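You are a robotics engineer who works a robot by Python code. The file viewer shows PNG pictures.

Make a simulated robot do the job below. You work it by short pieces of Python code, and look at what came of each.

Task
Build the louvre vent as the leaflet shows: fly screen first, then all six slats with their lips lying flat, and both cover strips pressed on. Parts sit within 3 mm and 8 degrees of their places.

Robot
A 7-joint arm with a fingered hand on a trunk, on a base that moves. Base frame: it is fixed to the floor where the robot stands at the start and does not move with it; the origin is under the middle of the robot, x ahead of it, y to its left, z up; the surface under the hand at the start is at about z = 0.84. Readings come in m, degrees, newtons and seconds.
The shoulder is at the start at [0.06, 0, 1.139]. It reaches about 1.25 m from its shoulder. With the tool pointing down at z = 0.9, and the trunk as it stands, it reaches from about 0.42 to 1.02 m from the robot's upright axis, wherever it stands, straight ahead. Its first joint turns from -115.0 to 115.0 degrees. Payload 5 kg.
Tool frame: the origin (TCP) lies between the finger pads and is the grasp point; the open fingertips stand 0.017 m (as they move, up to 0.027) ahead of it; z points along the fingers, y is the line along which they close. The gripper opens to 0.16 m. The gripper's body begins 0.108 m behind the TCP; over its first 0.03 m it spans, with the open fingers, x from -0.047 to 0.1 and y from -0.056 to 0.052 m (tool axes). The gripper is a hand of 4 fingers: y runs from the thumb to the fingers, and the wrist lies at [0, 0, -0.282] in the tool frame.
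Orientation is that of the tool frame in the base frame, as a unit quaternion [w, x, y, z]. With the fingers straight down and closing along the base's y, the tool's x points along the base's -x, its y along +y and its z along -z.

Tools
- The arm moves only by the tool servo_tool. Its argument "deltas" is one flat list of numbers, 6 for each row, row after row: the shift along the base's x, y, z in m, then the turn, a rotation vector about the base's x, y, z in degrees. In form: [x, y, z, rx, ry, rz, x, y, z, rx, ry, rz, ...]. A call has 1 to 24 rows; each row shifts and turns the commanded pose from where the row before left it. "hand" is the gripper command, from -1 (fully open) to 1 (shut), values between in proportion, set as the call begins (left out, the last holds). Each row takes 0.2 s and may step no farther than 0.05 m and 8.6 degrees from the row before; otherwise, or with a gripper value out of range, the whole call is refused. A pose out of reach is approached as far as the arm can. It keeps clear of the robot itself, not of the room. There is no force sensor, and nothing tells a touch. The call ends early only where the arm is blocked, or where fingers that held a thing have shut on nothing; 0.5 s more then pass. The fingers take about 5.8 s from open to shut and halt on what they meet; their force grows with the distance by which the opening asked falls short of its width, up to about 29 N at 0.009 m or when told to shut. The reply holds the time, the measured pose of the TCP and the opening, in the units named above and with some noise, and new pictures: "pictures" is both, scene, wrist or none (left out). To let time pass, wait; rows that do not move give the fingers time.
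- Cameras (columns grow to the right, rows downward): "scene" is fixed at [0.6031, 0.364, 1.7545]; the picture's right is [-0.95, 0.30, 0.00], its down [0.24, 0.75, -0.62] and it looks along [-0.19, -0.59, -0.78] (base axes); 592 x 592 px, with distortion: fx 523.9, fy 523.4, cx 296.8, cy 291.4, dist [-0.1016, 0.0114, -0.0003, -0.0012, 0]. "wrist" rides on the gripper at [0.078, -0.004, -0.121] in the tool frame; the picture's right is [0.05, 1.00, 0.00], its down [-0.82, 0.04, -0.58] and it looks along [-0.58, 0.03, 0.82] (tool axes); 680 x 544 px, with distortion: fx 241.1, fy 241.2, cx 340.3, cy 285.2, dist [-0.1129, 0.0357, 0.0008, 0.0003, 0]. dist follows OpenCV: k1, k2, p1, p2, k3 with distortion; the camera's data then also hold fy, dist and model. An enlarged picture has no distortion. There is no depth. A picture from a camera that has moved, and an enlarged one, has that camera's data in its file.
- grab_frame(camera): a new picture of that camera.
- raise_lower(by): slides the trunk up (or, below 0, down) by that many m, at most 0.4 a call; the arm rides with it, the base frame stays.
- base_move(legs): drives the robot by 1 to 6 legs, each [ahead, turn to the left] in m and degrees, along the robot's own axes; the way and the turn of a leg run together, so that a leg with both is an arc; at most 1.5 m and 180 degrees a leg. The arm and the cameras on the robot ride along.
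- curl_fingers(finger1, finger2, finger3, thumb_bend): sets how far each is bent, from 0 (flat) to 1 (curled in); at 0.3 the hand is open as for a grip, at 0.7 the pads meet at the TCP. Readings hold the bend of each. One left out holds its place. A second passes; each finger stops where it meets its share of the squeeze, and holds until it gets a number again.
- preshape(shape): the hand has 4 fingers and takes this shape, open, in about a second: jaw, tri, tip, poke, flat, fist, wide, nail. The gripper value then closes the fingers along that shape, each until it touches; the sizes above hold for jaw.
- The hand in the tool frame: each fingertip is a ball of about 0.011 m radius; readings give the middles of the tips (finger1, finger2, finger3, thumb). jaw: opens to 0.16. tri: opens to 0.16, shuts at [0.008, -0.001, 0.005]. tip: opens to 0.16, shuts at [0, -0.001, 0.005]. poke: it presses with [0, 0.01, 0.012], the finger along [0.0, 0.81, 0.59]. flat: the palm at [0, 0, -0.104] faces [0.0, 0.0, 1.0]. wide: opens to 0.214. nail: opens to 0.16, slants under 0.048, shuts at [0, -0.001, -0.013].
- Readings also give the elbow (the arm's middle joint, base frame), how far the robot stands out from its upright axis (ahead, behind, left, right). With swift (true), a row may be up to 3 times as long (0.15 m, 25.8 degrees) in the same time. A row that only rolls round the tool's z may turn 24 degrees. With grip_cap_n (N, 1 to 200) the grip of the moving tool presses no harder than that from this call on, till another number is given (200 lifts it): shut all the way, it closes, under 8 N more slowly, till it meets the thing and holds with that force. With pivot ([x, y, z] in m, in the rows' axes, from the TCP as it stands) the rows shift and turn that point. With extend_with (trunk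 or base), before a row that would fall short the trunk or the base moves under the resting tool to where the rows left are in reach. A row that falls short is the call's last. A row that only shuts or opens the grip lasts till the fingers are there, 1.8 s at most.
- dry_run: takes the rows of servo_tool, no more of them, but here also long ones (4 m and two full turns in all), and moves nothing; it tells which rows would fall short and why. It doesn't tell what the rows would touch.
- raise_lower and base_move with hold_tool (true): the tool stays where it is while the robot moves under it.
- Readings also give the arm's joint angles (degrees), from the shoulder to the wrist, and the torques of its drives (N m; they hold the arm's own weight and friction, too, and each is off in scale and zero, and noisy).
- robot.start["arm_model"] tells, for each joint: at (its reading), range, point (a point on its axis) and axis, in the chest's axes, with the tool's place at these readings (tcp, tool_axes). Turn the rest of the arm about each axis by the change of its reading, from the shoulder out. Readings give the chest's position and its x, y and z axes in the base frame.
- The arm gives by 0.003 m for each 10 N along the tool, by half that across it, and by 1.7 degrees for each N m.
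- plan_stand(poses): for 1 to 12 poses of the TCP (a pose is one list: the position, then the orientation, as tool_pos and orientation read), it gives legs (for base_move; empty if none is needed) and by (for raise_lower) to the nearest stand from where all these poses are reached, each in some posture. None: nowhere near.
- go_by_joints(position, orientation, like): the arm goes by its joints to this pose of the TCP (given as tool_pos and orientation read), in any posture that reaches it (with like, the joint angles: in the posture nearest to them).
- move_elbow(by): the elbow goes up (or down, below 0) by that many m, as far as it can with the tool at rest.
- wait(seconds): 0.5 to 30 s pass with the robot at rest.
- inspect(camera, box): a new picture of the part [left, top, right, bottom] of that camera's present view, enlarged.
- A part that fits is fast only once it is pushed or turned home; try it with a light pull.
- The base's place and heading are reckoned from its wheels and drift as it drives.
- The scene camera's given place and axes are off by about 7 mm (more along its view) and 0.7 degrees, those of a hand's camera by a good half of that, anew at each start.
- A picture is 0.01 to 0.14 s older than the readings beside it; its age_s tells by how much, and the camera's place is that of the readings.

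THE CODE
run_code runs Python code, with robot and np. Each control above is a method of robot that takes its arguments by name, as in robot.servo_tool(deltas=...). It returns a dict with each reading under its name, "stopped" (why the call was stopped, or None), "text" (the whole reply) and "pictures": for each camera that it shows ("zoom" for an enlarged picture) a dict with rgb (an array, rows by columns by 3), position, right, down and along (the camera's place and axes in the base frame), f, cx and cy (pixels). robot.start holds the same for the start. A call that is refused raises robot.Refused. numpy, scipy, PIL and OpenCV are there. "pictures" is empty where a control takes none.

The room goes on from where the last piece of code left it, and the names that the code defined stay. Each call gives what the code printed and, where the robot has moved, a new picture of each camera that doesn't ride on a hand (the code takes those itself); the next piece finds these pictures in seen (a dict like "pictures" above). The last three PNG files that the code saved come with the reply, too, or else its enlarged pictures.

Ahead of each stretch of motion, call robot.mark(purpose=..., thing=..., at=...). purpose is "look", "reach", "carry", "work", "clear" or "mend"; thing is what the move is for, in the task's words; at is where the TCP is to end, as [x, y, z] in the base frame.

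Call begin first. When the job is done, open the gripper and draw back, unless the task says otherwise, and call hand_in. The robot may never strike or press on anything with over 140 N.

Request:
begin()

```text
The code runs in /workdir/runs/start0.
t: 0.0
tool_pos: [0.6116, -0.0991, 1.1698]
orientation: [0.0, 0.0, 1.0, -0.001]
width: 0.1601
shape: jaw
bend: [0.3, 0.3, 0.3, 0.3]
fingertips: [[0.0304, 0.0901, 0.0069], [0.0, 0.0905, 0.0076], [-0.0292, 0.0898, 0.0072], [-0.0002, -0.0916, 0.0042]]
joint angles: [23.7, 10.5, 15.3, 106.8, -3.1, 63.1, -97.2]
joint torques: [0.88, -25.52, 0.42, -15.54, 0.11, 0.06, 0.03]
elbow: [0.1846, -0.0434, 1.6221]
trunk travel left (down, up): [-0.494, 0.496]
robot x, y, heading: [-0.002, 0.0009, -0.1]
stands out: [0.666, 0.31, 0.35, 0.35]
chest position: [0.0009, 0.0002, 1.1393]
chest axes: [[1.0, 0.0, -0.0001], [0.0, 1.0, 0.0], [0.0001, 0.0, 1.0]]
at 0 s; pictures: scene
```

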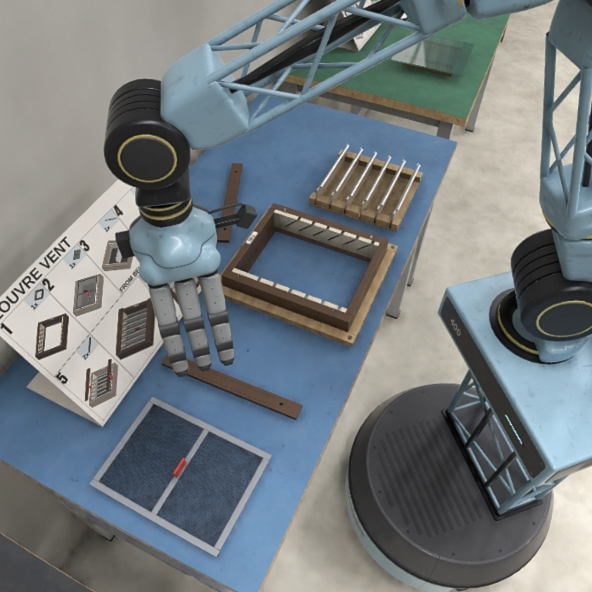

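```python
from PIL import Image
import cv2, json
def save(p,name):
    Image.fromarray(p['rgb']).save(name)
print(robot.start.keys())
print(robot.start['arm_model'])
r=robot.grab_frame(camera='wrist'); w0=r['pictures']['wrist']; save(w0,'w0.png')
print({k:v for k,v in w0.items() if k!='rgb'})
s0=robot.start['pictures']['scene']
print({k:v for k,v in s0.items() if k!='rgb'})
r=robot.inspect(camera='scene',box=[0,180,200,430]); save(r['pictures']['zoom'],'z1.png')
print({k:v for k,v in r['pictures']['zoom'].items() if k!='rgb'}, r['pictures']['zoom']['rgb'].shape)
r=robot.inspect(camera='scene',box=[210,180,410,360]); save(r['pictures']['zoom'],'z2.png')
```

```text
dict_keys(['stopped', 'text', 't', 'tool_pos', 'orientation', 'width', 'shape', 'bend', 'fingertips', 'joint angles', 'joint torques', 'elbow', 'trunk travel left (down, up)', 'robot x, y, heading', 'stands out', 'chest position', 'chest axes', 'pictures', 'arm_model'])
{'at': [23.68, 10.5, 15.33, 106.82, -3.13, 63.08, -97.18], 'range': [[-112.0, 112.0], [-18.0, 155.0], [-147.0, 147.0], [2.0, 147.0], [-164.0, 164.0], [-115.0, 115.0], [-172.0, 172.0]], 'point': [[0.0599, 0.0, -0.0999], [0.0599, 0.0, 0.0001], [0.0849, -0.011, 0.1473], [0.1853, -0.0426, 0.4833], [0.3348, -0.0638, 0.455], [0.612, -0.0988, 0.3132], [0.612, -0.0988, 0.2432]], 'axis': [[0.0001, 0.0, -1.0], [0.4016, 0.9158, 0.0], [0.1668, -0.0732, 0.9833], [0.1493, 0.9876, 0.0482], [0.8846, -0.1116, -0.4527], [0.125, 0.9922, -0.0005], [0.0, -0.0005, -1.0]], 'slides': [False, False, False, False, False, False, False], 'tcp': [0.6121, -0.0989, 0.0315], 'tool_axes': [[-1.0, 0.0, 0.0], [0.0, 1.0, -0.0005], [0.0, -0.0005, -1.0]]}
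{'position': array([ 0.5344, -0.103 ,  1.2897]), 'right': array([-5.160e-02,  9.987e-01, -3.000e-04]), 'down': array([0.8155, 0.0423, 0.5772]), 'along': array([ 0.5764,  0.0296, -0.8166]), 'f': 241.1, 'cx': 340.3, 'cy': 285.2, 'fy': 241.2, 'dist': array([-0.1129,  0.0357,  0.0008,  0.0003,  0.    ]), 'model': 'radial', 'age_s': 0.022}
{'position': array([0.6031, 0.364 , 1.7545]), 'right': array([-0.9534,  0.3017,  0.    ]), 'down': array([ 0.2362,  0.7462, -0.6224]), 'along': array([-0.1878, -0.5934, -0.7827]), 'f': 523.9, 'cx': 296.8, 'cy': 291.4, 'fy': 523.4, 'dist': array([-0.1016,  0.0114, -0.0003, -0.0012,  0.    ]), 'model': 'radial', 'age_s': 0.042}
{'position': array([0.6031, 0.364 , 1.7545]), 'right': array([-0.9534,  0.3017,  0.    ]), 'down': array([ 0.2362,  0.7462, -0.6224]), 'along': array([-0.1878, -0.5934, -0.7827]), 'f': 1191.8, 'cx': 745.0, 'cy': 263.1, 'age_s': 0.042} (592, 592, 3)
at 0 s; pictures: w0.png, z1.png, z2.png
```

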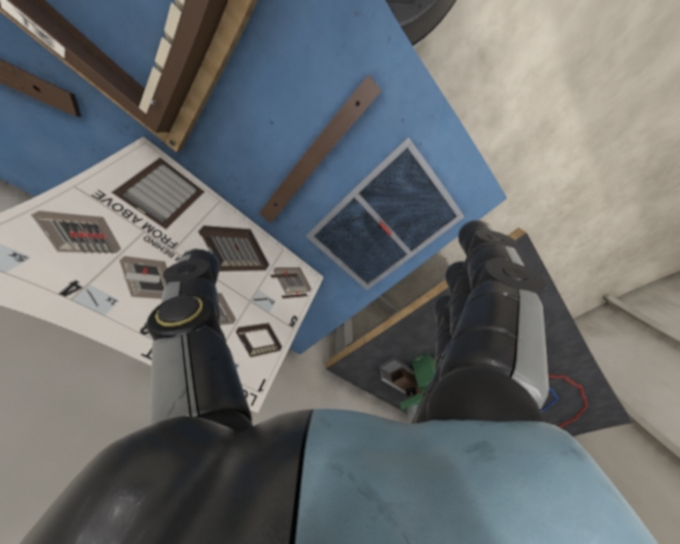

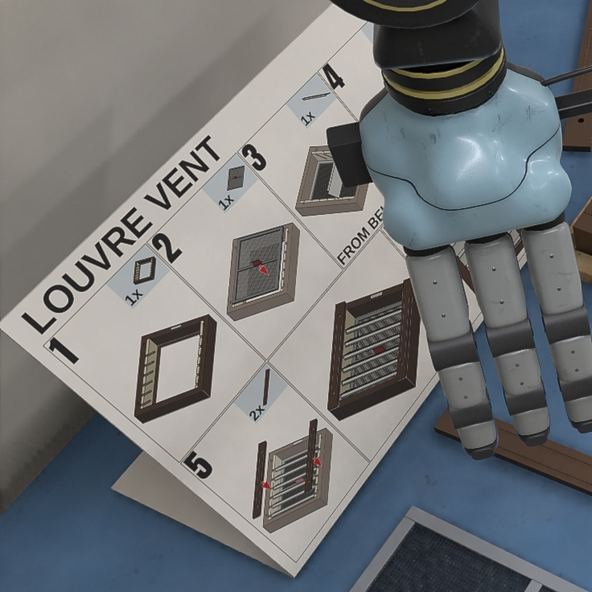

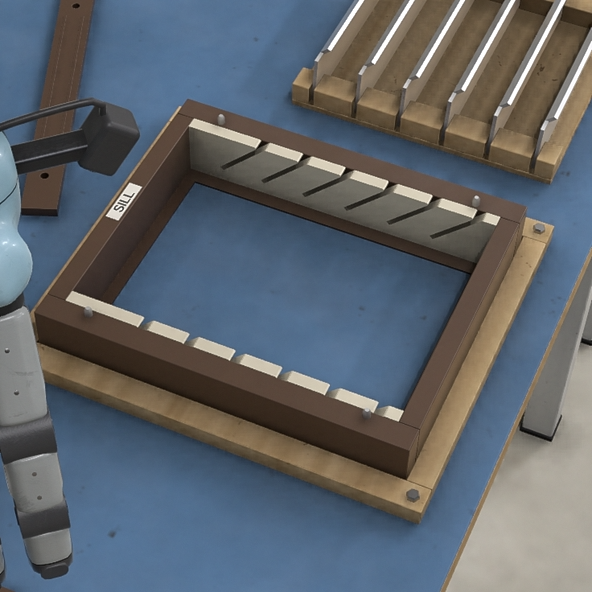

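```python
def zoom(cam,box,name):
    r=robot.inspect(camera=cam,box=box); p=r['pictures']['zoom']; save(p,name); return p
zs=zoom('scene',[305,130,430,245],'z1.png')
za=zoom('scene',[20,265,120,365],'z2.png')
zb=zoom('scene',[70,295,180,410],'z3.png')
```

```text
at 0 s; pictures: z1.png, z2.png, z3.png
```

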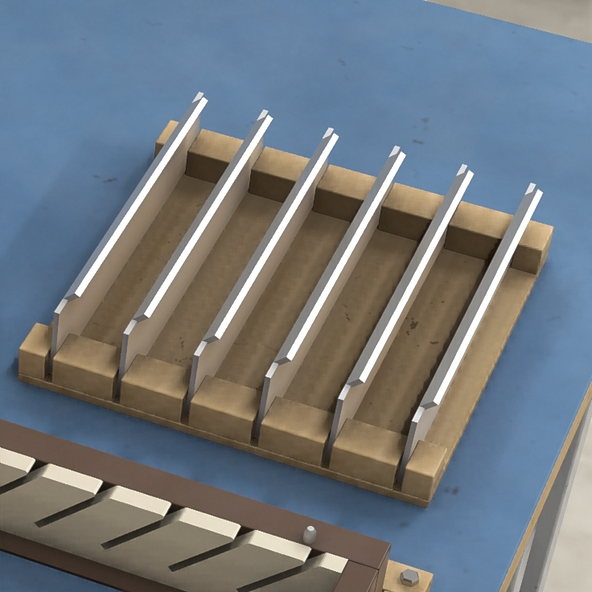

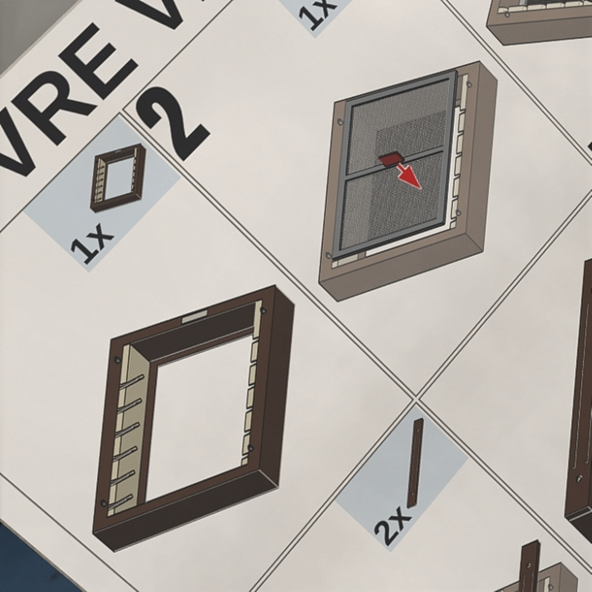

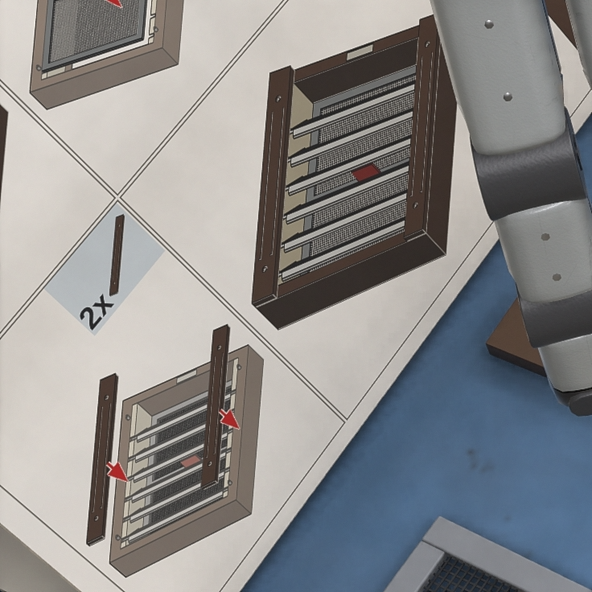

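```python
za=zoom('wrist',[0,130,230,330],'z1.png')
zb=zoom('wrist',[20,190,140,280],'z2.png')
zb=zoom('wrist',[100,140,280,290],'z3.png')
```

```text
at 0 s; pictures: z1.png, z2.png, z3.png
```

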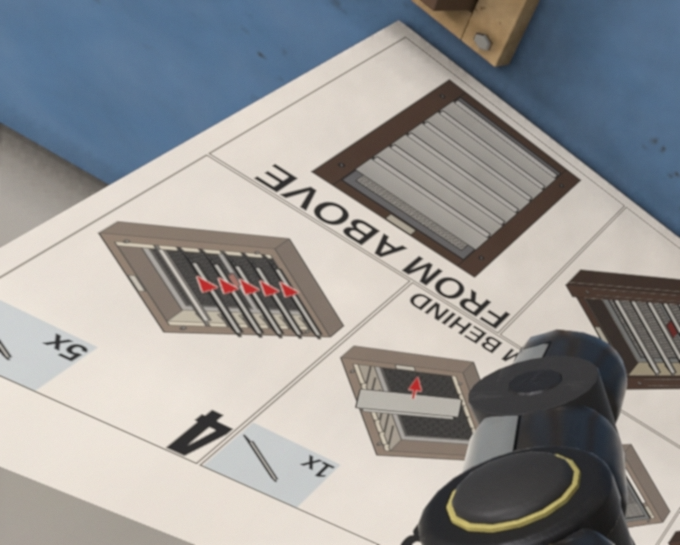

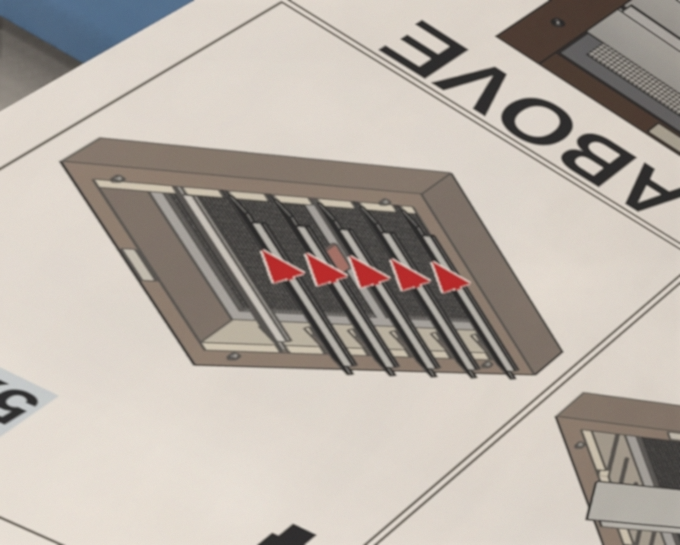

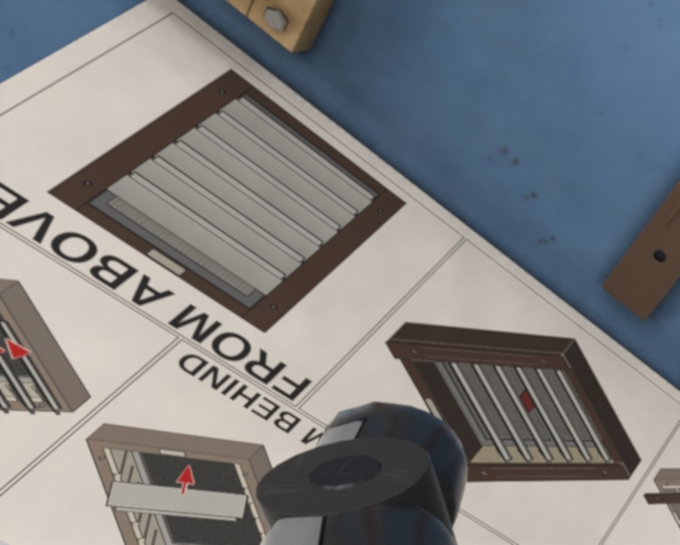

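```python
zscr=zoom('scene',[85,380,280,575],'z1.png')
ztab=zoom('scene',[140,425,230,515],'z2.png')
zst=zoom('scene',[150,305,310,465],'z3.png')
```

```text
at 0 s; pictures: z1.png, z2.png, z3.png
```

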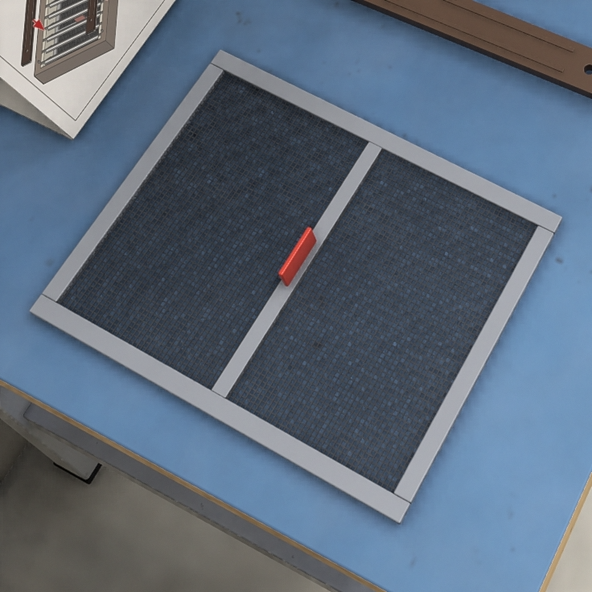

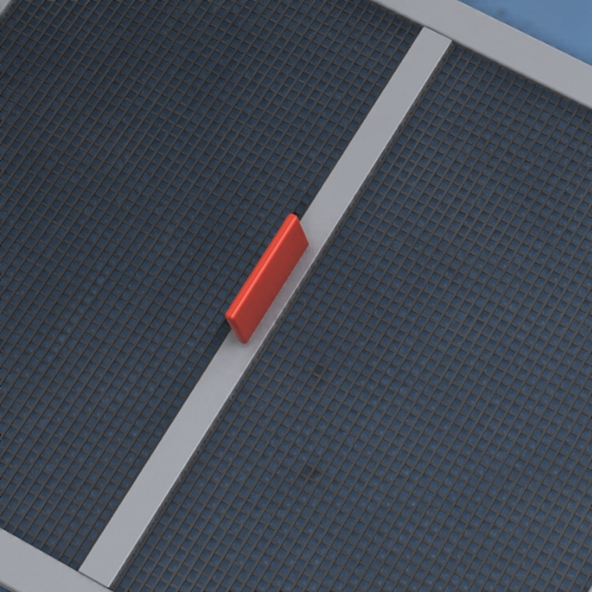

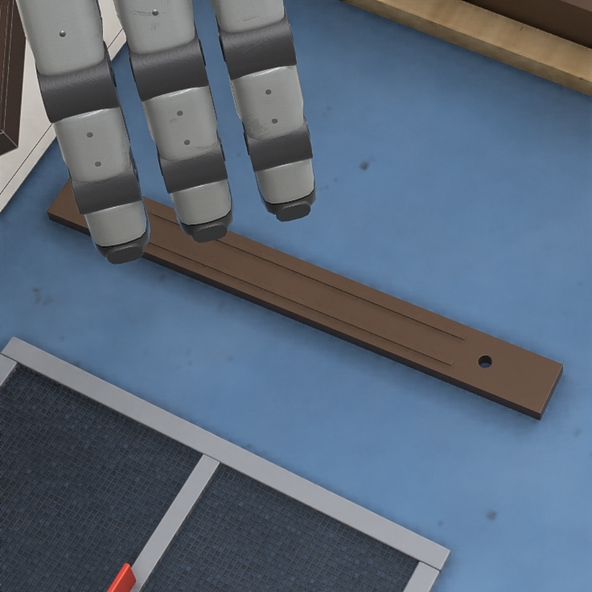

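```python
zsl=zoom('scene',[305,165,365,225],'z1.png')
zsl2=zoom('scene',[360,175,420,235],'z2.png')
zsl3=zoom('scene',[365,140,425,200],'z3.png')
```

```text
at 0 s; pictures: z1.png, z2.png, z3.png
```

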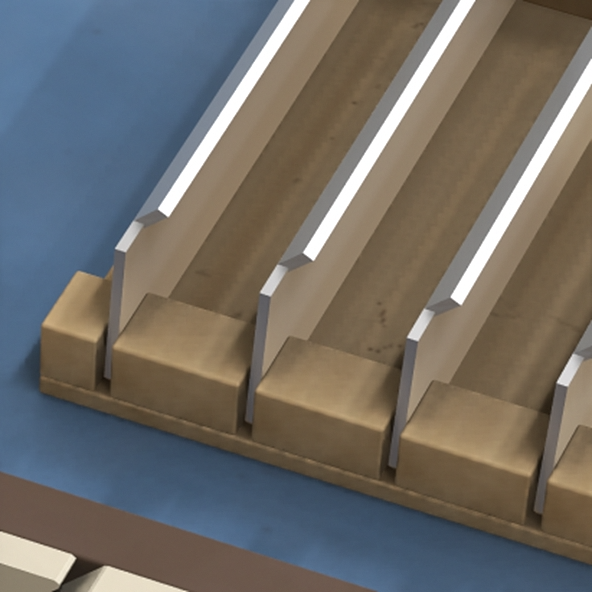

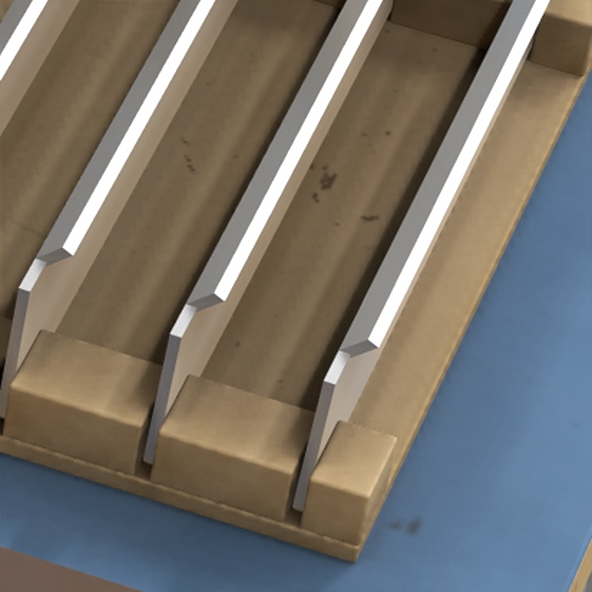

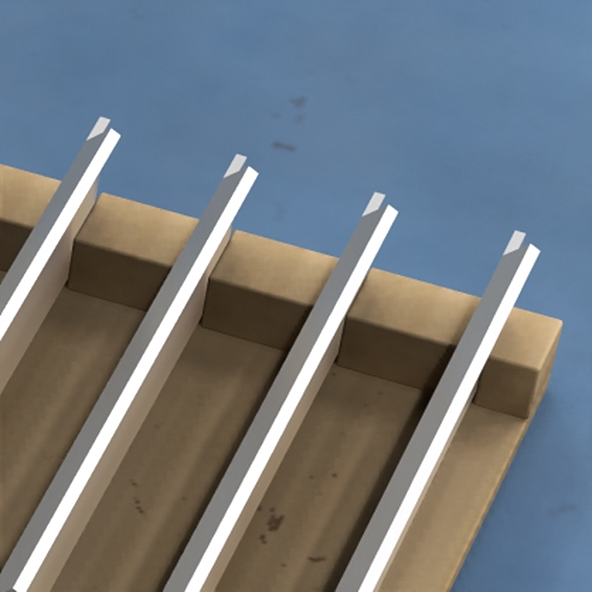

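```python
zf1=zoom('scene',[255,190,335,270],'z1.png')
zf2=zoom('scene',[325,205,405,285],'z2.png')
zf3=zoom('scene',[295,275,375,355],'z3.png')
for z in (zf1,zf2,zf3,zsl,zsl2,zsl3,zscr,ztab): print(z['f'],z['cx'],z['cy'])
```

```text
3850.7 309.0 749.6
3833.8 -206.6 638.2
3859.3 13.0 121.2
5087.4 -77.9 1238.4
5057.9 -611.9 1138.0
5007.1 -654.6 1470.6
1483.0 634.0 -252.0
3250.9 1004.5 -836.7
at 0 s; pictures: z1.png, z2.png, z3.png
```

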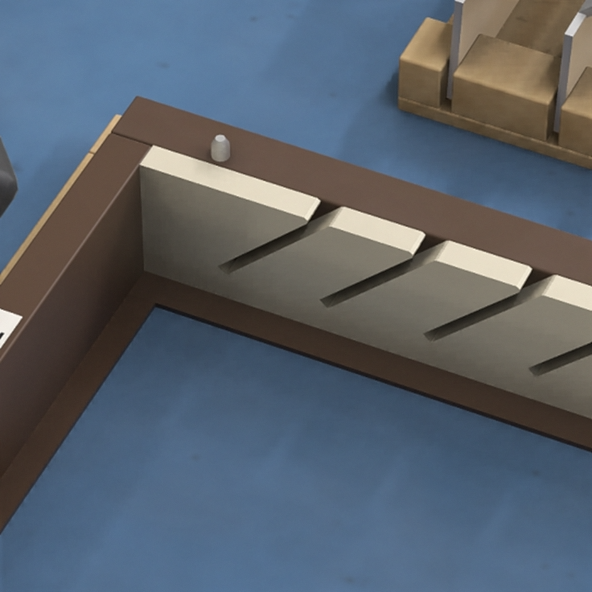

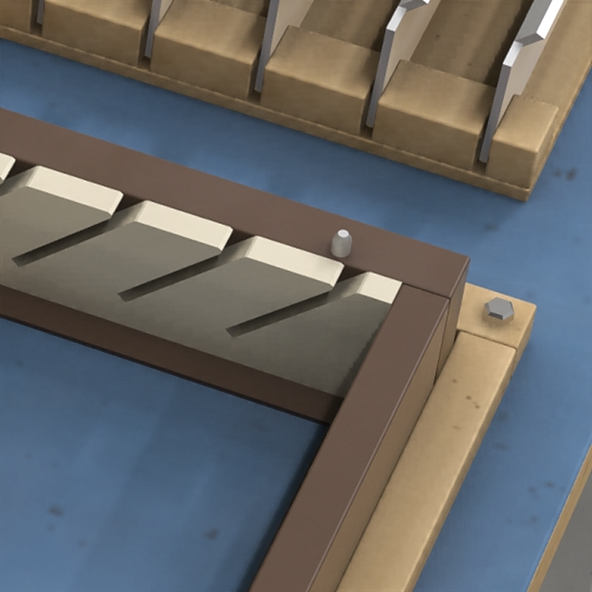

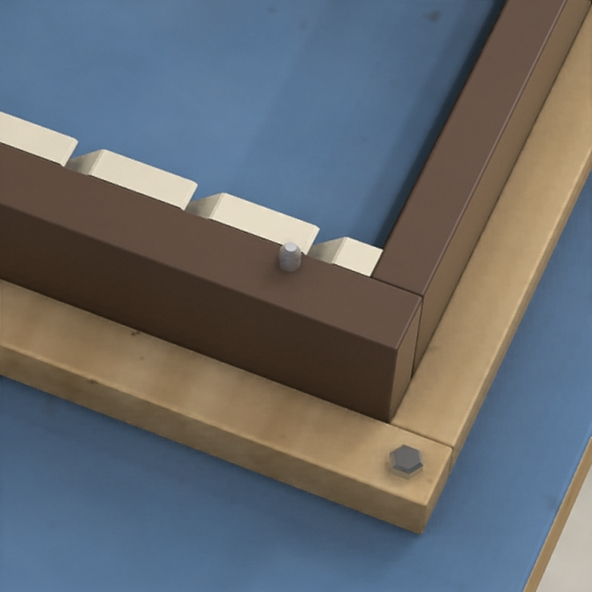

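```python
zf4=zoom('scene',[212,235,292,315],'z1.png')
zst2=zoom('scene',[185,155,280,250],'z2.png')
zw=zoom('wrist',[0,0,270,170],'z3.png')
for z in (zf4,zst2,zw): print(z['f'],z['cx'],z['cy'])
```

```text
3863.5 627.4 417.4
3211.9 693.7 846.2
566.8 851.0 781.3
at 0 s; pictures: z1.png, z2.png, z3.png
```

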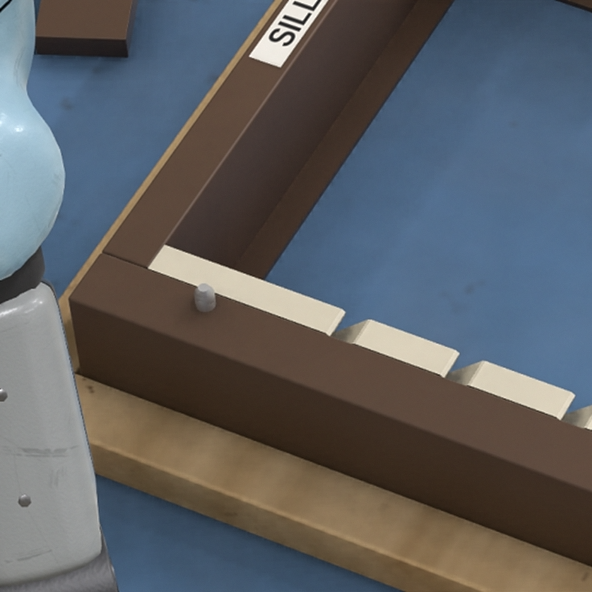

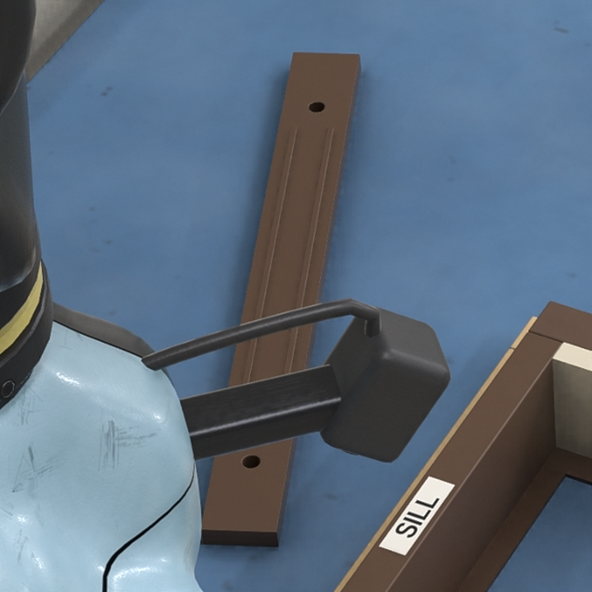

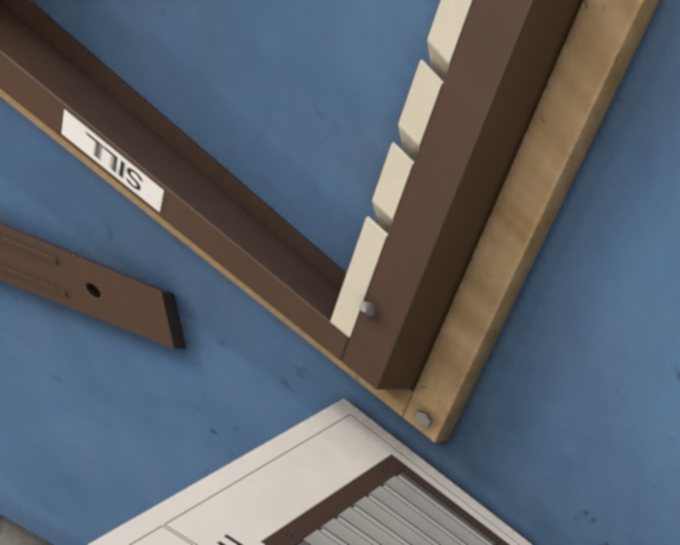

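```python
from scipy.spatial.transform import Rotation as Rot
np.set_printoptions(precision=4,suppress=True,linewidth=160)
def camR(p): return np.array([p['right'],p['down'],p['along']],float).T
def ray(p,u,v):
    if 'dist' in p and p.get('dist') is not None:
        K=np.array([[p['f'],0,p['cx']],[0,p.get('fy',p['f']),p['cy']],[0,0,1]])
        xy=cv2.undistortPointsIter(np.array([[[u,v]]],float),K,np.array(p['dist'],float),None,None,(3,100,1e-9))[0,0]
    else: xy=[(u-p['cx'])/p['f'],(v-p['cy'])/p['f']]
    d=camR(p)@np.array([xy[0],xy[1],1.]); return np.array(p['position'],float),d/np.linalg.norm(d)
def onz(p,u,v,z):
    o,d=ray(p,u,v); return o+d*(z-o[2])/d[2]
def tri(obs):
    A=np.zeros((3,3));b=np.zeros(3);rs=[ray(*o) for o in obs]
    for o,d in rs:
        M=np.eye(3)-np.outer(d,d);A+=M;b+=M@o
    X=np.linalg.solve(A,b)
    return X,[float(np.linalg.norm(np.cross(X-o,d))) for o,d in rs]
print('pin',tri([(zf4,205,288),(zw,366,308)]))
print('corner',tri([(zf4,70,298),(zw,380,388)]))
print('hole',tri([(zst2,251,461),(zw,93,290)]))
zwscr=zoom('wrist',[295,125,475,300],'z1.png')
zwst=zoom('wrist',[245,65,405,230],'z2.png')
for n,(z,u,v) in dict(a=(zf4,70,298),b=(zf1,137,96),c=(zf2,470,259),d=(zf3,396,348)).items(): print(n,onz(z,u,v,0.89))
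for n,(u,v) in dict(a=(221,50),b=(562,218),c=(401,521),d=(30,310)).items(): print(n,onz(zscr,u,v,0.845))
```

```text
pin (array([ 0.5134, -0.3183,  0.9602]), [0.006287640969597124, 0.006287640969596966])
corner (array([ 0.546 , -0.3231,  0.963 ]), [0.003449857369953764, 0.0034498573699538455])
hole (array([ 0.5259, -0.293 ,  1.1079]), [0.003213518469123489, 0.003213518469123683])
a [ 0.5379 -0.3833  0.89  ]
b [ 0.3665 -0.5726  0.89  ]
c [ 0.1483 -0.372   0.89  ]
d [ 0.3197 -0.1843  0.89  ]
a [ 0.7289 -0.1615  0.845 ]
b [0.5412 0.0192 0.845 ]
c [0.673  0.1571 0.845 ]
d [ 0.8621 -0.0231  0.845 ]
at 0 s; pictures: z1.png, z2.png
```

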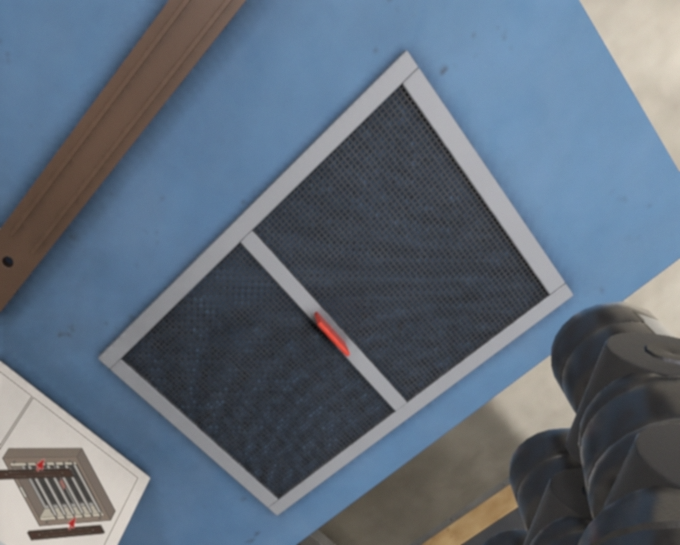

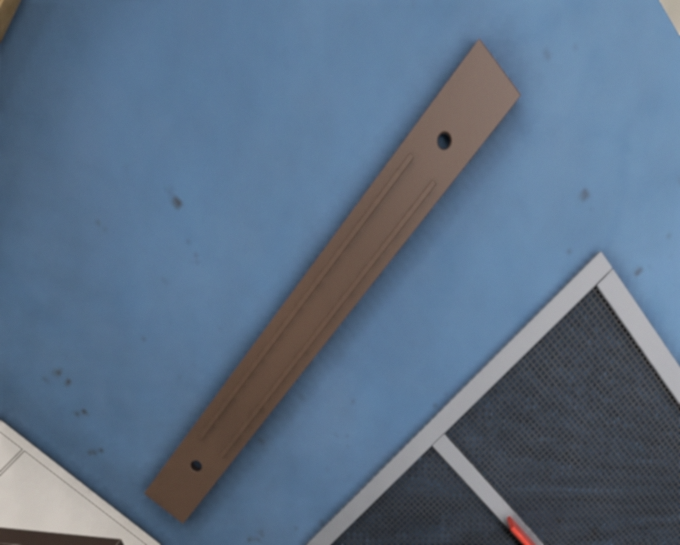

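```python
for n,a,b in [('a',(221,50),(100,359)),('b',(562,218),(407,51)),('c',(401,521),(572,293)),('d',(30,310),(277,514))]:
    print(n,tri([(zscr,*a),(zwscr,*b)]), onz(zwscr,*b,0.845))
print('hole',tri([(zst,485,361),(zwst,444,140)]))
print('tab1',tri([(ztab,292,215),(zwscr,317,317)]))
print('tab2',tri([(ztab,230,316),(zwscr,346,355)]))
for n,b in dict(pin=(366,308),c=(380,388)).items():
    for z in (0.88,0.89): print(n,z,onz(zw,*b,z))
print('hole2',onz(zw,93,290,0.848),onz(zst2,251,461,0.848),onz(zst2,317,106,0.848))
print('hole1',onz(zwst,444,140,0.848),onz(zwst,196,465,0.848))
```

```text
a (array([ 0.7291, -0.1584,  0.8521]), [0.0013716181140642691, 0.0013716181140640746]) [ 0.7335 -0.1601  0.845 ]
b (array([0.5443, 0.0133, 0.8313]), [0.004074563956339808, 0.004074563956340032]) [0.5479 0.0092 0.845 ]
c (array([0.6755, 0.1532, 0.8299]), [0.0013749153705467664, 0.0013749153705465082]) [0.6722 0.1445 0.845 ]
d (array([ 0.8624, -0.0242,  0.8402]), [0.0012214616404792227, 0.0012214616404791312]) [ 0.8576 -0.0245  0.845 ]
hole (array([ 0.5004, -0.0771,  0.8376]), [0.0052368156270628215, 0.005236815627062818])
tab1 (array([ 0.6927, -0.0186,  0.8544]), [0.00038537826291798336, 0.0003853782629180835])
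tab2 (array([0.715 , 0.0045, 0.8567]), [0.001987555780422093, 0.0019875557804222383])
pin 0.88 [ 0.5153 -0.3745  0.88  ]
pin 0.89 [ 0.5158 -0.3678  0.89  ]
c 0.88 [ 0.5524 -0.3823  0.88  ]
c 0.89 [ 0.5519 -0.3755  0.89  ]
hole2 [ 0.5138 -0.5535  0.848 ] [ 0.4946 -0.5635  0.848 ] [ 0.4182 -0.7715  0.848 ]
hole1 [ 0.5063 -0.0782  0.848 ] [ 0.6696 -0.2153  0.848 ]
at 0 s; pictures: none, as the robot has not moved
```

```python
z=zoom('scene',[150,290,245,385],'z1.png')
z=zoom('wrist',[130,230,270,430],'z2.png')
z=zoom('wrist',[400,205,570,420],'z3.png')
r=robot.grab_frame(camera='wrist'); print(r.keys(), r['text'])
for i in range(5):
    r=robot.grab_frame(camera='wrist'); p=r['pictures']['wrist']; print(p['position'],p['along'],p['right'])
```

```text
dict_keys(['stopped', 'text', 'taken', 'pictures']) taken
[ 0.5344 -0.103   1.2897] [ 0.5764  0.0296 -0.8166] [-0.0516  0.9987 -0.0003]
[ 0.5344 -0.103   1.2897] [ 0.5764  0.0296 -0.8166] [-0.0516  0.9987 -0.0003]
[ 0.5344 -0.103   1.2897] [ 0.5764  0.0296 -0.8166] [-0.0516  0.9987 -0.0003]
[ 0.5344 -0.103   1.2897] [ 0.5764  0.0296 -0.8166] [-0.0516  0.9987 -0.0003]
[ 0.5344 -0.103   1.2897] [ 0.5764  0.0296 -0.8166] [-0.0516  0.9987 -0.0003]
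at 0 s; pictures: z1.png, z2.png, z3.png
```

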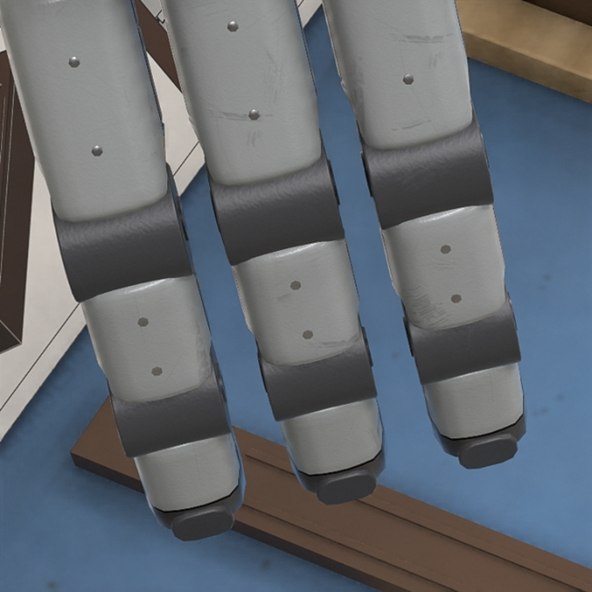

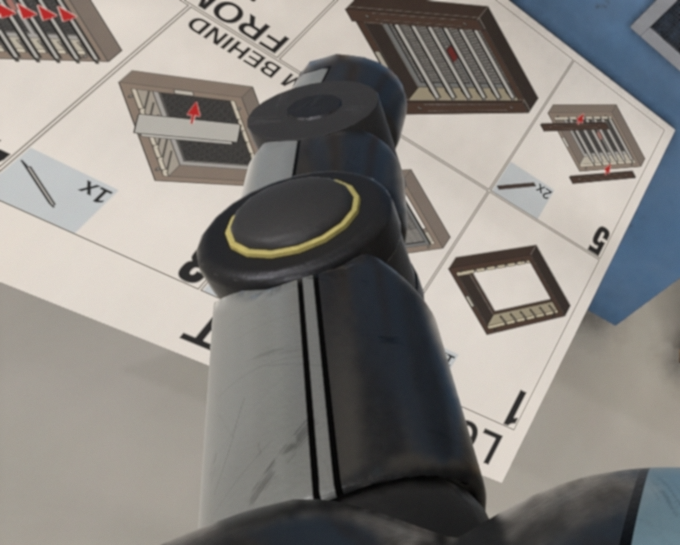

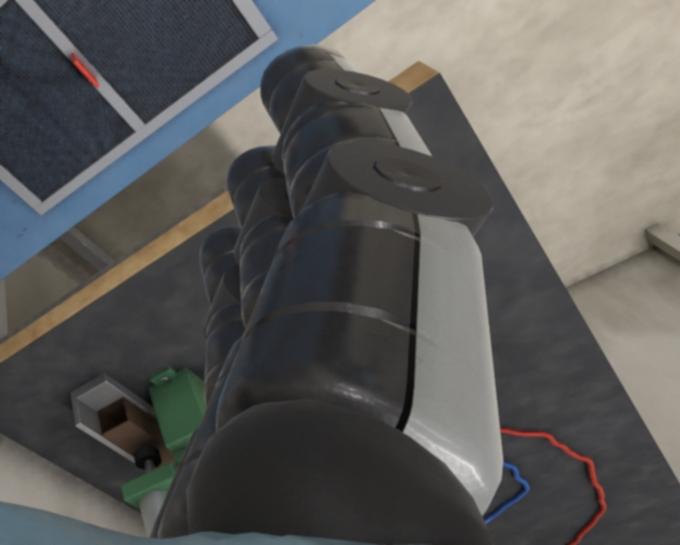

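```python
import time,pickle
from scipy.spatial.transform import Slerp
def q2R(q): return Rot.from_quat([q[1],q[2],q[3],q[0]])
def R2q(R): q=R.as_quat(); return [float(q[3]),float(q[0]),float(q[1]),float(q[2])]
def toolR(yaw,tilt=0.):
    # yaw: heading of tool y (thumb->fingers); tilt>0: fingers point toward +y heading
    a=np.radians(yaw); y=np.array([np.cos(a),np.sin(a),0]); z=np.array([0,0,-1.]); t=np.radians(tilt)
    z2=z*np.cos(t)+y*np.sin(t); y2=y*np.cos(t)-z*np.sin(t)
    return Rot.from_matrix(np.array([np.cross(y2,z2),y2,z2]).T)
S=dict(p=np.array([0.612,-0.099,1.170]),R=toolR(90),last=robot.start)
LOG=[]
def hv(w): return float(np.clip(1-2*w/0.16,-1,1))
def rows_from(poses,p0=None,R0=None):
    p=S['p'] if p0 is None else p0; R=S['R'] if R0 is None else R0; out=[]
    for q,Q in poses:
        out.append(np.r_[q-p,(Q*R.inv()).as_rotvec(degrees=True)]); p,R=q,Q
    return np.array(out)
def line(p1,R1=None,n=None,step=0.04,rstep=8.0,p0=None,R0=None,ease=True):
    p0=S['p'] if p0 is None else np.array(p0); R0=S['R'] if R0 is None else R0; R1=R0 if R1 is None else R1; p1=np.array(p1,float)
    d=np.linalg.norm(p1-p0); rv=(R1*R0.inv()).as_rotvec(); a=np.degrees(np.linalg.norm(rv))
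    m=max(d/step,a/rstep,1e-9)
    if n is None: n=max(1,int(np.ceil(m+(1 if ease and m>2 else 0))))
    w=np.ones(n)
    if ease and n>3: w[0]=w[-1]=0.5
    s=np.cumsum(w)/w.sum()
    return [(p0+(p1-p0)*t,Rot.from_rotvec(rv*t)*R0) for t in s]
def show(r):
    e=np.array(r['tool_pos'])-S['p']; er=(q2R(r['orientation'])*S['R'].inv()).as_rotvec(degrees=True)
    print('t',r['t'],'stop',r['stopped'],'pos',r['tool_pos'],'err mm',(e*1000).round(1),'rot',er.round(2),'w',r['width'])
    print('   q',r['joint angles'],'tq',r['joint torques']); print('   tips',r['fingertips'],'bend',r['bend'])
def run(poses,hand=None,**kw):
    assert len(poses)<=24
    rows=rows_from(poses)
    if hand is not None: kw['hand']=hand
    r=robot.servo_tool(deltas=[float(x) for x in rows.ravel()],**kw)
    S['p'],S['R']=poses[-1][0].copy(),poses[-1][1]; S['last']=r
    LOG.append((S['p'].copy(),S['R'],{k:v for k,v in r.items() if k!='pictures'})); show(r)
    if r['stopped']: print(r['text'])
    return r
def dry(poses):
    r=robot.dry_run(deltas=[float(x) for x in rows_from(poses).ravel()]); print(r['text']); return r
A=np.array
dry([(A([0.70,-0.007,1.0]),toolR(-44)),(A([0.70,-0.007,0.862]),toolR(-44)),(A([0.70,-0.007,0.96]),toolR(-44)),(A([0.35,-0.375,0.96]),toolR(-42.5)),(A([0.35,-0.375,0.866]),toolR(-42.5)),(A([0.35,-0.375,0.96]),toolR(-42.5)),
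 (A([0.2,-0.65,0.96]),toolR(-42.5)),(A([0.2,-0.65,0.88]),toolR(-42.5)),(A([0.2,-0.65,0.96]),toolR(-42.5)),(A([0.40,-0.42,0.96]),toolR(-42.5,45)),(A([0.40,-0.42,0.89]),toolR(-42.5,45)),(A([0.33,-0.36,0.89]),toolR(-42.5,45)),(A([0.26,-0.295,0.89]),toolR(-42.5,45)),(A([0.235,-0.27,0.93]),toolR(-42.5,45))])
t0=time.time(); z=zoom('scene',[0,0,592,592],'z1.png'); print(time.time()-t0)
```

```text
would fall short: row 10, 11, 12, 13, 14 (row 10: joint 1, 4 at its end (1 is at the shoulder); short by 0.018 m and 3.0 degrees; the last pose is in reach with the trunk moved by 0.35 m; with extend_with the robot looks for a place from which the rows are in reach)
fingertips at the last pose, as now bent (base frame): [[0.306, -0.294, 0.989], [0.286, -0.316, 0.989], [0.265, -0.338, 0.989], [0.189, -0.228, 0.862]]
1.4408762454986572
at 0 s; pictures: scene, z1.png
```

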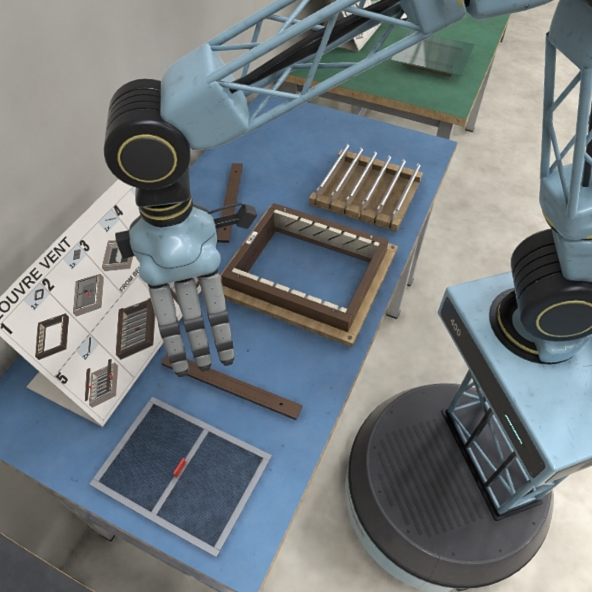

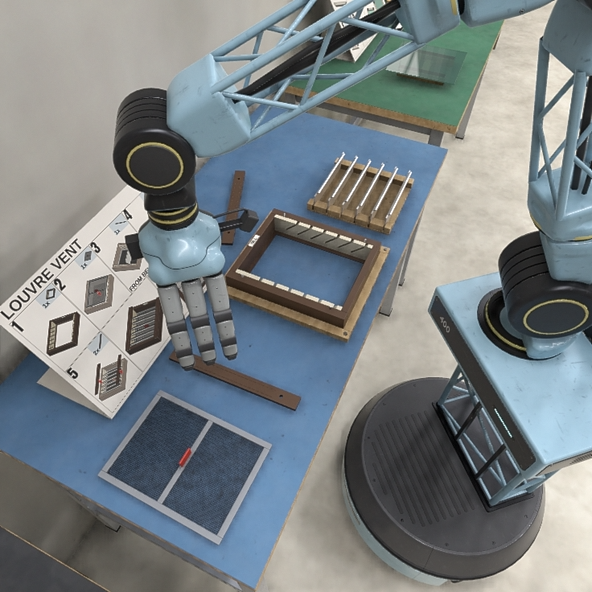

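```python
V={}
def mosaic(name,cam,box,zf):
    l,t,r_,b=box; W,H=(592,592) if cam=='scene' else (680,544); f0=523.9 if cam=='scene' else 241.1
    tw,th=W/zf,H/zf
    nx=max(1,int(np.ceil((r_-l-tw)/(tw*0.88)))+1); ny=max(1,int(np.ceil((b-t-th)/(th*0.88)))+1)
    tiles=[]
    for y in np.linspace(t,max(t,b-th),ny):
        for x in np.linspace(l,max(l,r_-tw),nx):
            tiles.append(robot.inspect(camera=cam,box=[int(x),int(y),int(min(W,x+tw)),int(min(H,y+th))])['pictures']['zoom'])
    f=f0*zf
    ext=np.array([[(-p['cx'])/p['f'],(-p['cy'])/p['f'],(p['rgb'].shape[1]-1-p['cx'])/p['f'],(p['rgb'].shape[0]-1-p['cy'])/p['f']] for p in tiles])
    x0,y0=ext[:,:2].min(0); x1,y1=ext[:,2:].max(0); cx,cy=-x0*f,-y0*f; w,h=int((x1-x0)*f)+1,int((y1-y0)*f)+1
    acc=np.zeros((h,w,3),np.float32); ws=np.zeros((h,w),np.float32)
    for p in tiles:
        s=f/p['f']; M=np.array([[s,0,cx-s*p['cx']],[0,s,cy-s*p['cy']]]); hh,ww=p['rgb'].shape[:2]
        wy=np.minimum(np.arange(hh),np.arange(hh)[::-1]); wx=np.minimum(np.arange(ww),np.arange(ww)[::-1])
        wt=(np.clip(wy-1,0,60)[:,None]*np.clip(wx-1,0,60)[None,:]).astype(np.float32)
        wt=cv2.warpAffine(wt,M,(w,h)); acc+=cv2.warpAffine(p['rgb'].astype(np.float32),M,(w,h),flags=cv2.INTER_LINEAR)*wt[...,None]; ws+=wt
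    img=(acc/np.maximum(ws,1e-6)[...,None]).clip(0,255).astype(np.uint8)
    p=tiles[0]; v=dict(rgb=img,f=f,cx=cx,cy=cy,cam=cam,name=name,**{k:p[k] for k in('position','right','down','along')})
    v['tp']=A(S['last']['tool_pos']); v['tR']=q2R(S['last']['orientation']); v['cp']=S['p'].copy(); v['cR']=S['R']; v['tips']=A(S['last']['fingertips'])
    V[name]=v; print(name,img.shape,len(tiles)); return v
def small(v,fn,m=1200):
    im=Image.fromarray(v['rgb']); im.thumbnail((m,m)); im.save(fn)
t0=time.time()
mosaic('s0','scene',[80,130,435,570],5)
mosaic('w0','wrist',[0,0,520,320],4)
print(time.time()-t0)
small(V['s0'],'z1.png'); small(V['w0'],'z2.png')
```

```text
s0 (2295, 1875, 3) 20
w0 (1414, 2279, 3) 12
25.49990677833557
at 0 s; pictures: z1.png, z2.png
```

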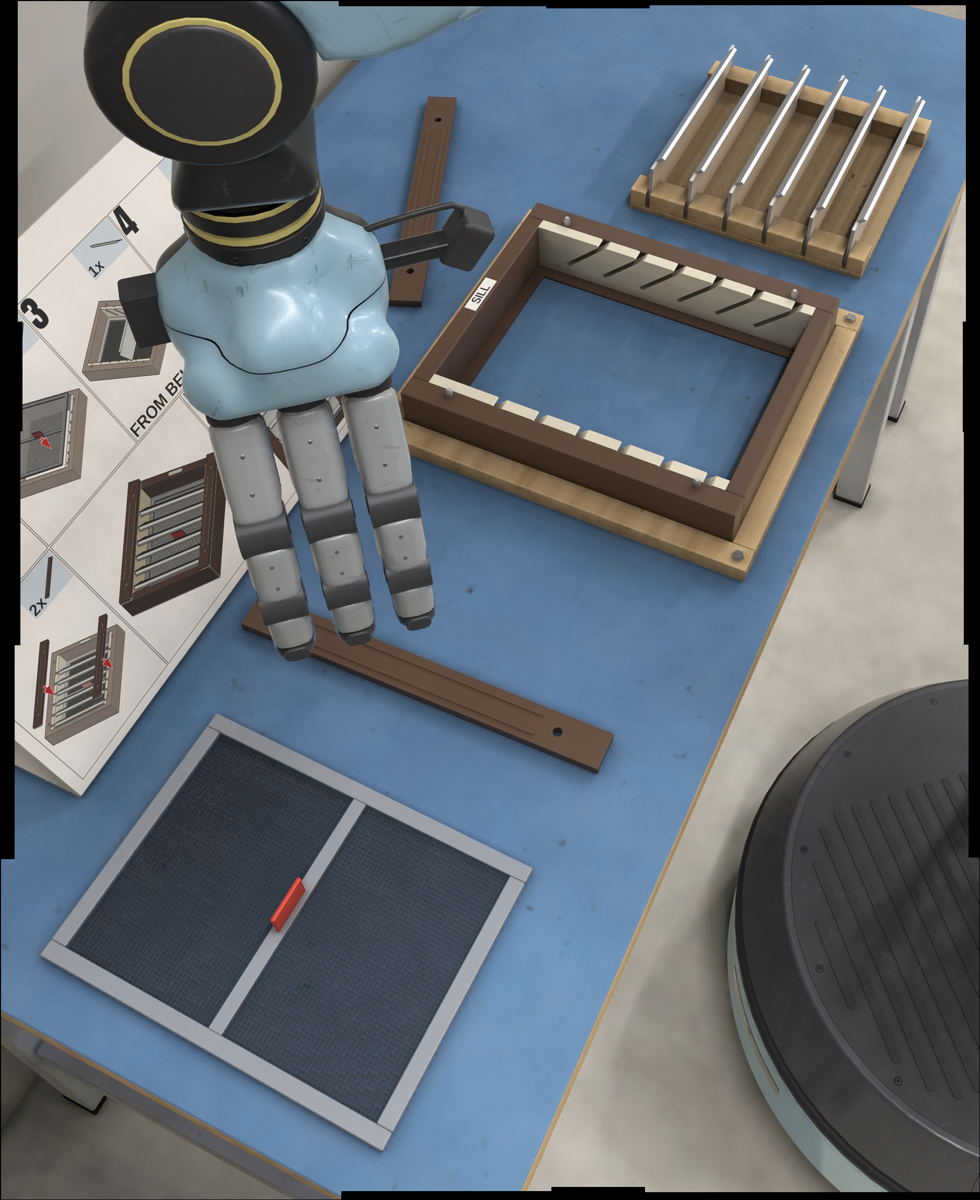

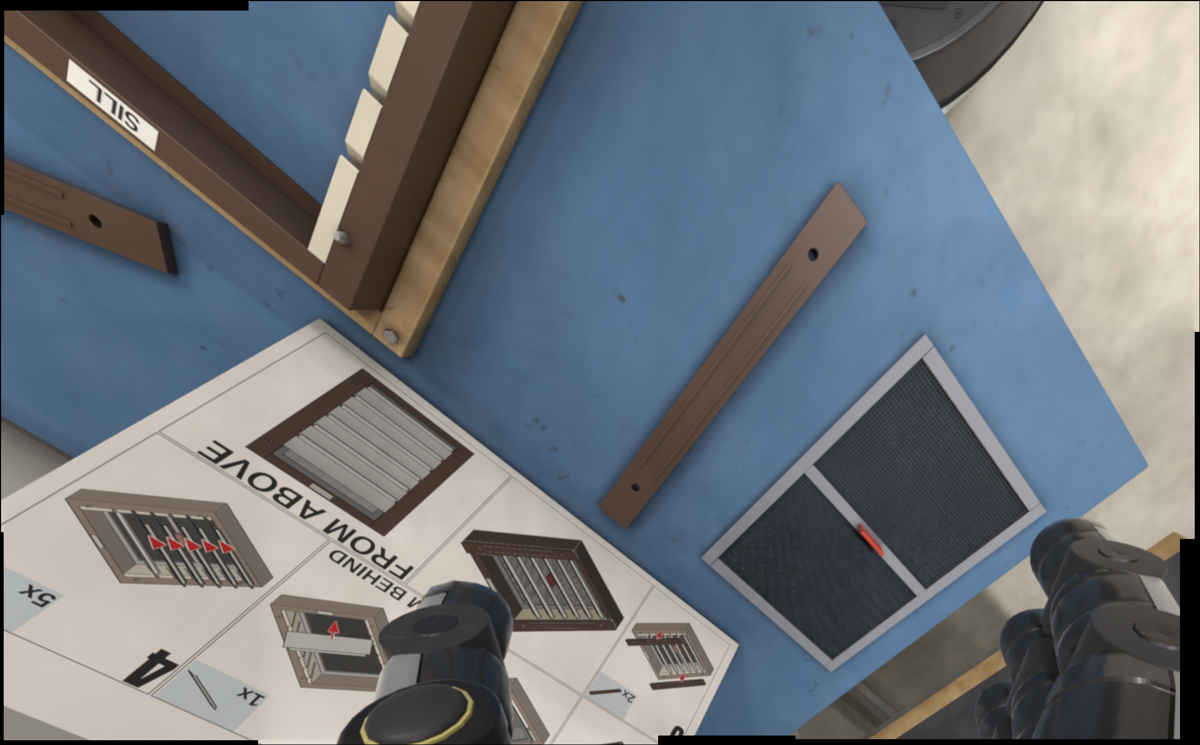

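```python
robot.mark(purpose='reach',thing='fly screen',at=[0.70,-0.007,0.865])
path=line([0.70,-0.007,1.0],toolR(-44),rstep=8.4)
print(len(path))
r=run(path[:10],hand=hv(0.04))
mosaic('w1','wrist',[60,0,620,330],3.5)
r=run(path[10:],hand=hv(0.04))
mosaic('w2','wrist',[100,20,600,400],3.5)
small(V['w1'],'z1.png'); small(V['w2'],'z2.png')
```

```text
17
t 2.5 stop None pos [0.6653, -0.0453, 1.0711] err mm [ 1.  -0.9  2. ] rot [-0.16 -0.01 -0.37] w 0.0436
   q [7.8, 20.0, 4.4, 106.8, -2.2, 53.2, -12.3] tq [0.63, -31.35, 1.01, -14.62, 0.17, -0.04, 0.04]
   tips [[0.03, 0.0294, 0.0057], [0.0009, 0.0288, 0.0064], [-0.0295, 0.0293, 0.0056], [0.0006, -0.0359, 0.0046]] bend [0.61, 0.61, 0.61, 0.58]
w1 (1279, 2156, 3) 12
t 4.4 stop None pos [0.701, -0.0058, 0.9997] err mm [ 1.   1.2 -0.3] rot [-0.03  0.36 -0.2 ] w 0.0418
   q [-4.3, 28.0, -6.3, 104.5, 4.0, 48.0, 40.2] tq [0.92, -36.59, -1.78, -13.57, -0.03, -0.14, 0.02]
   tips [[0.0297, 0.0301, 0.0062], [-0.0002, 0.0299, 0.0061], [-0.0308, 0.0299, 0.0063], [0.0005, -0.0332, 0.0034]] bend [0.6, 0.6, 0.6, 0.59]
w2 (1469, 1939, 3) 9
at 4 s; pictures: scene, z1.png, z2.png
```

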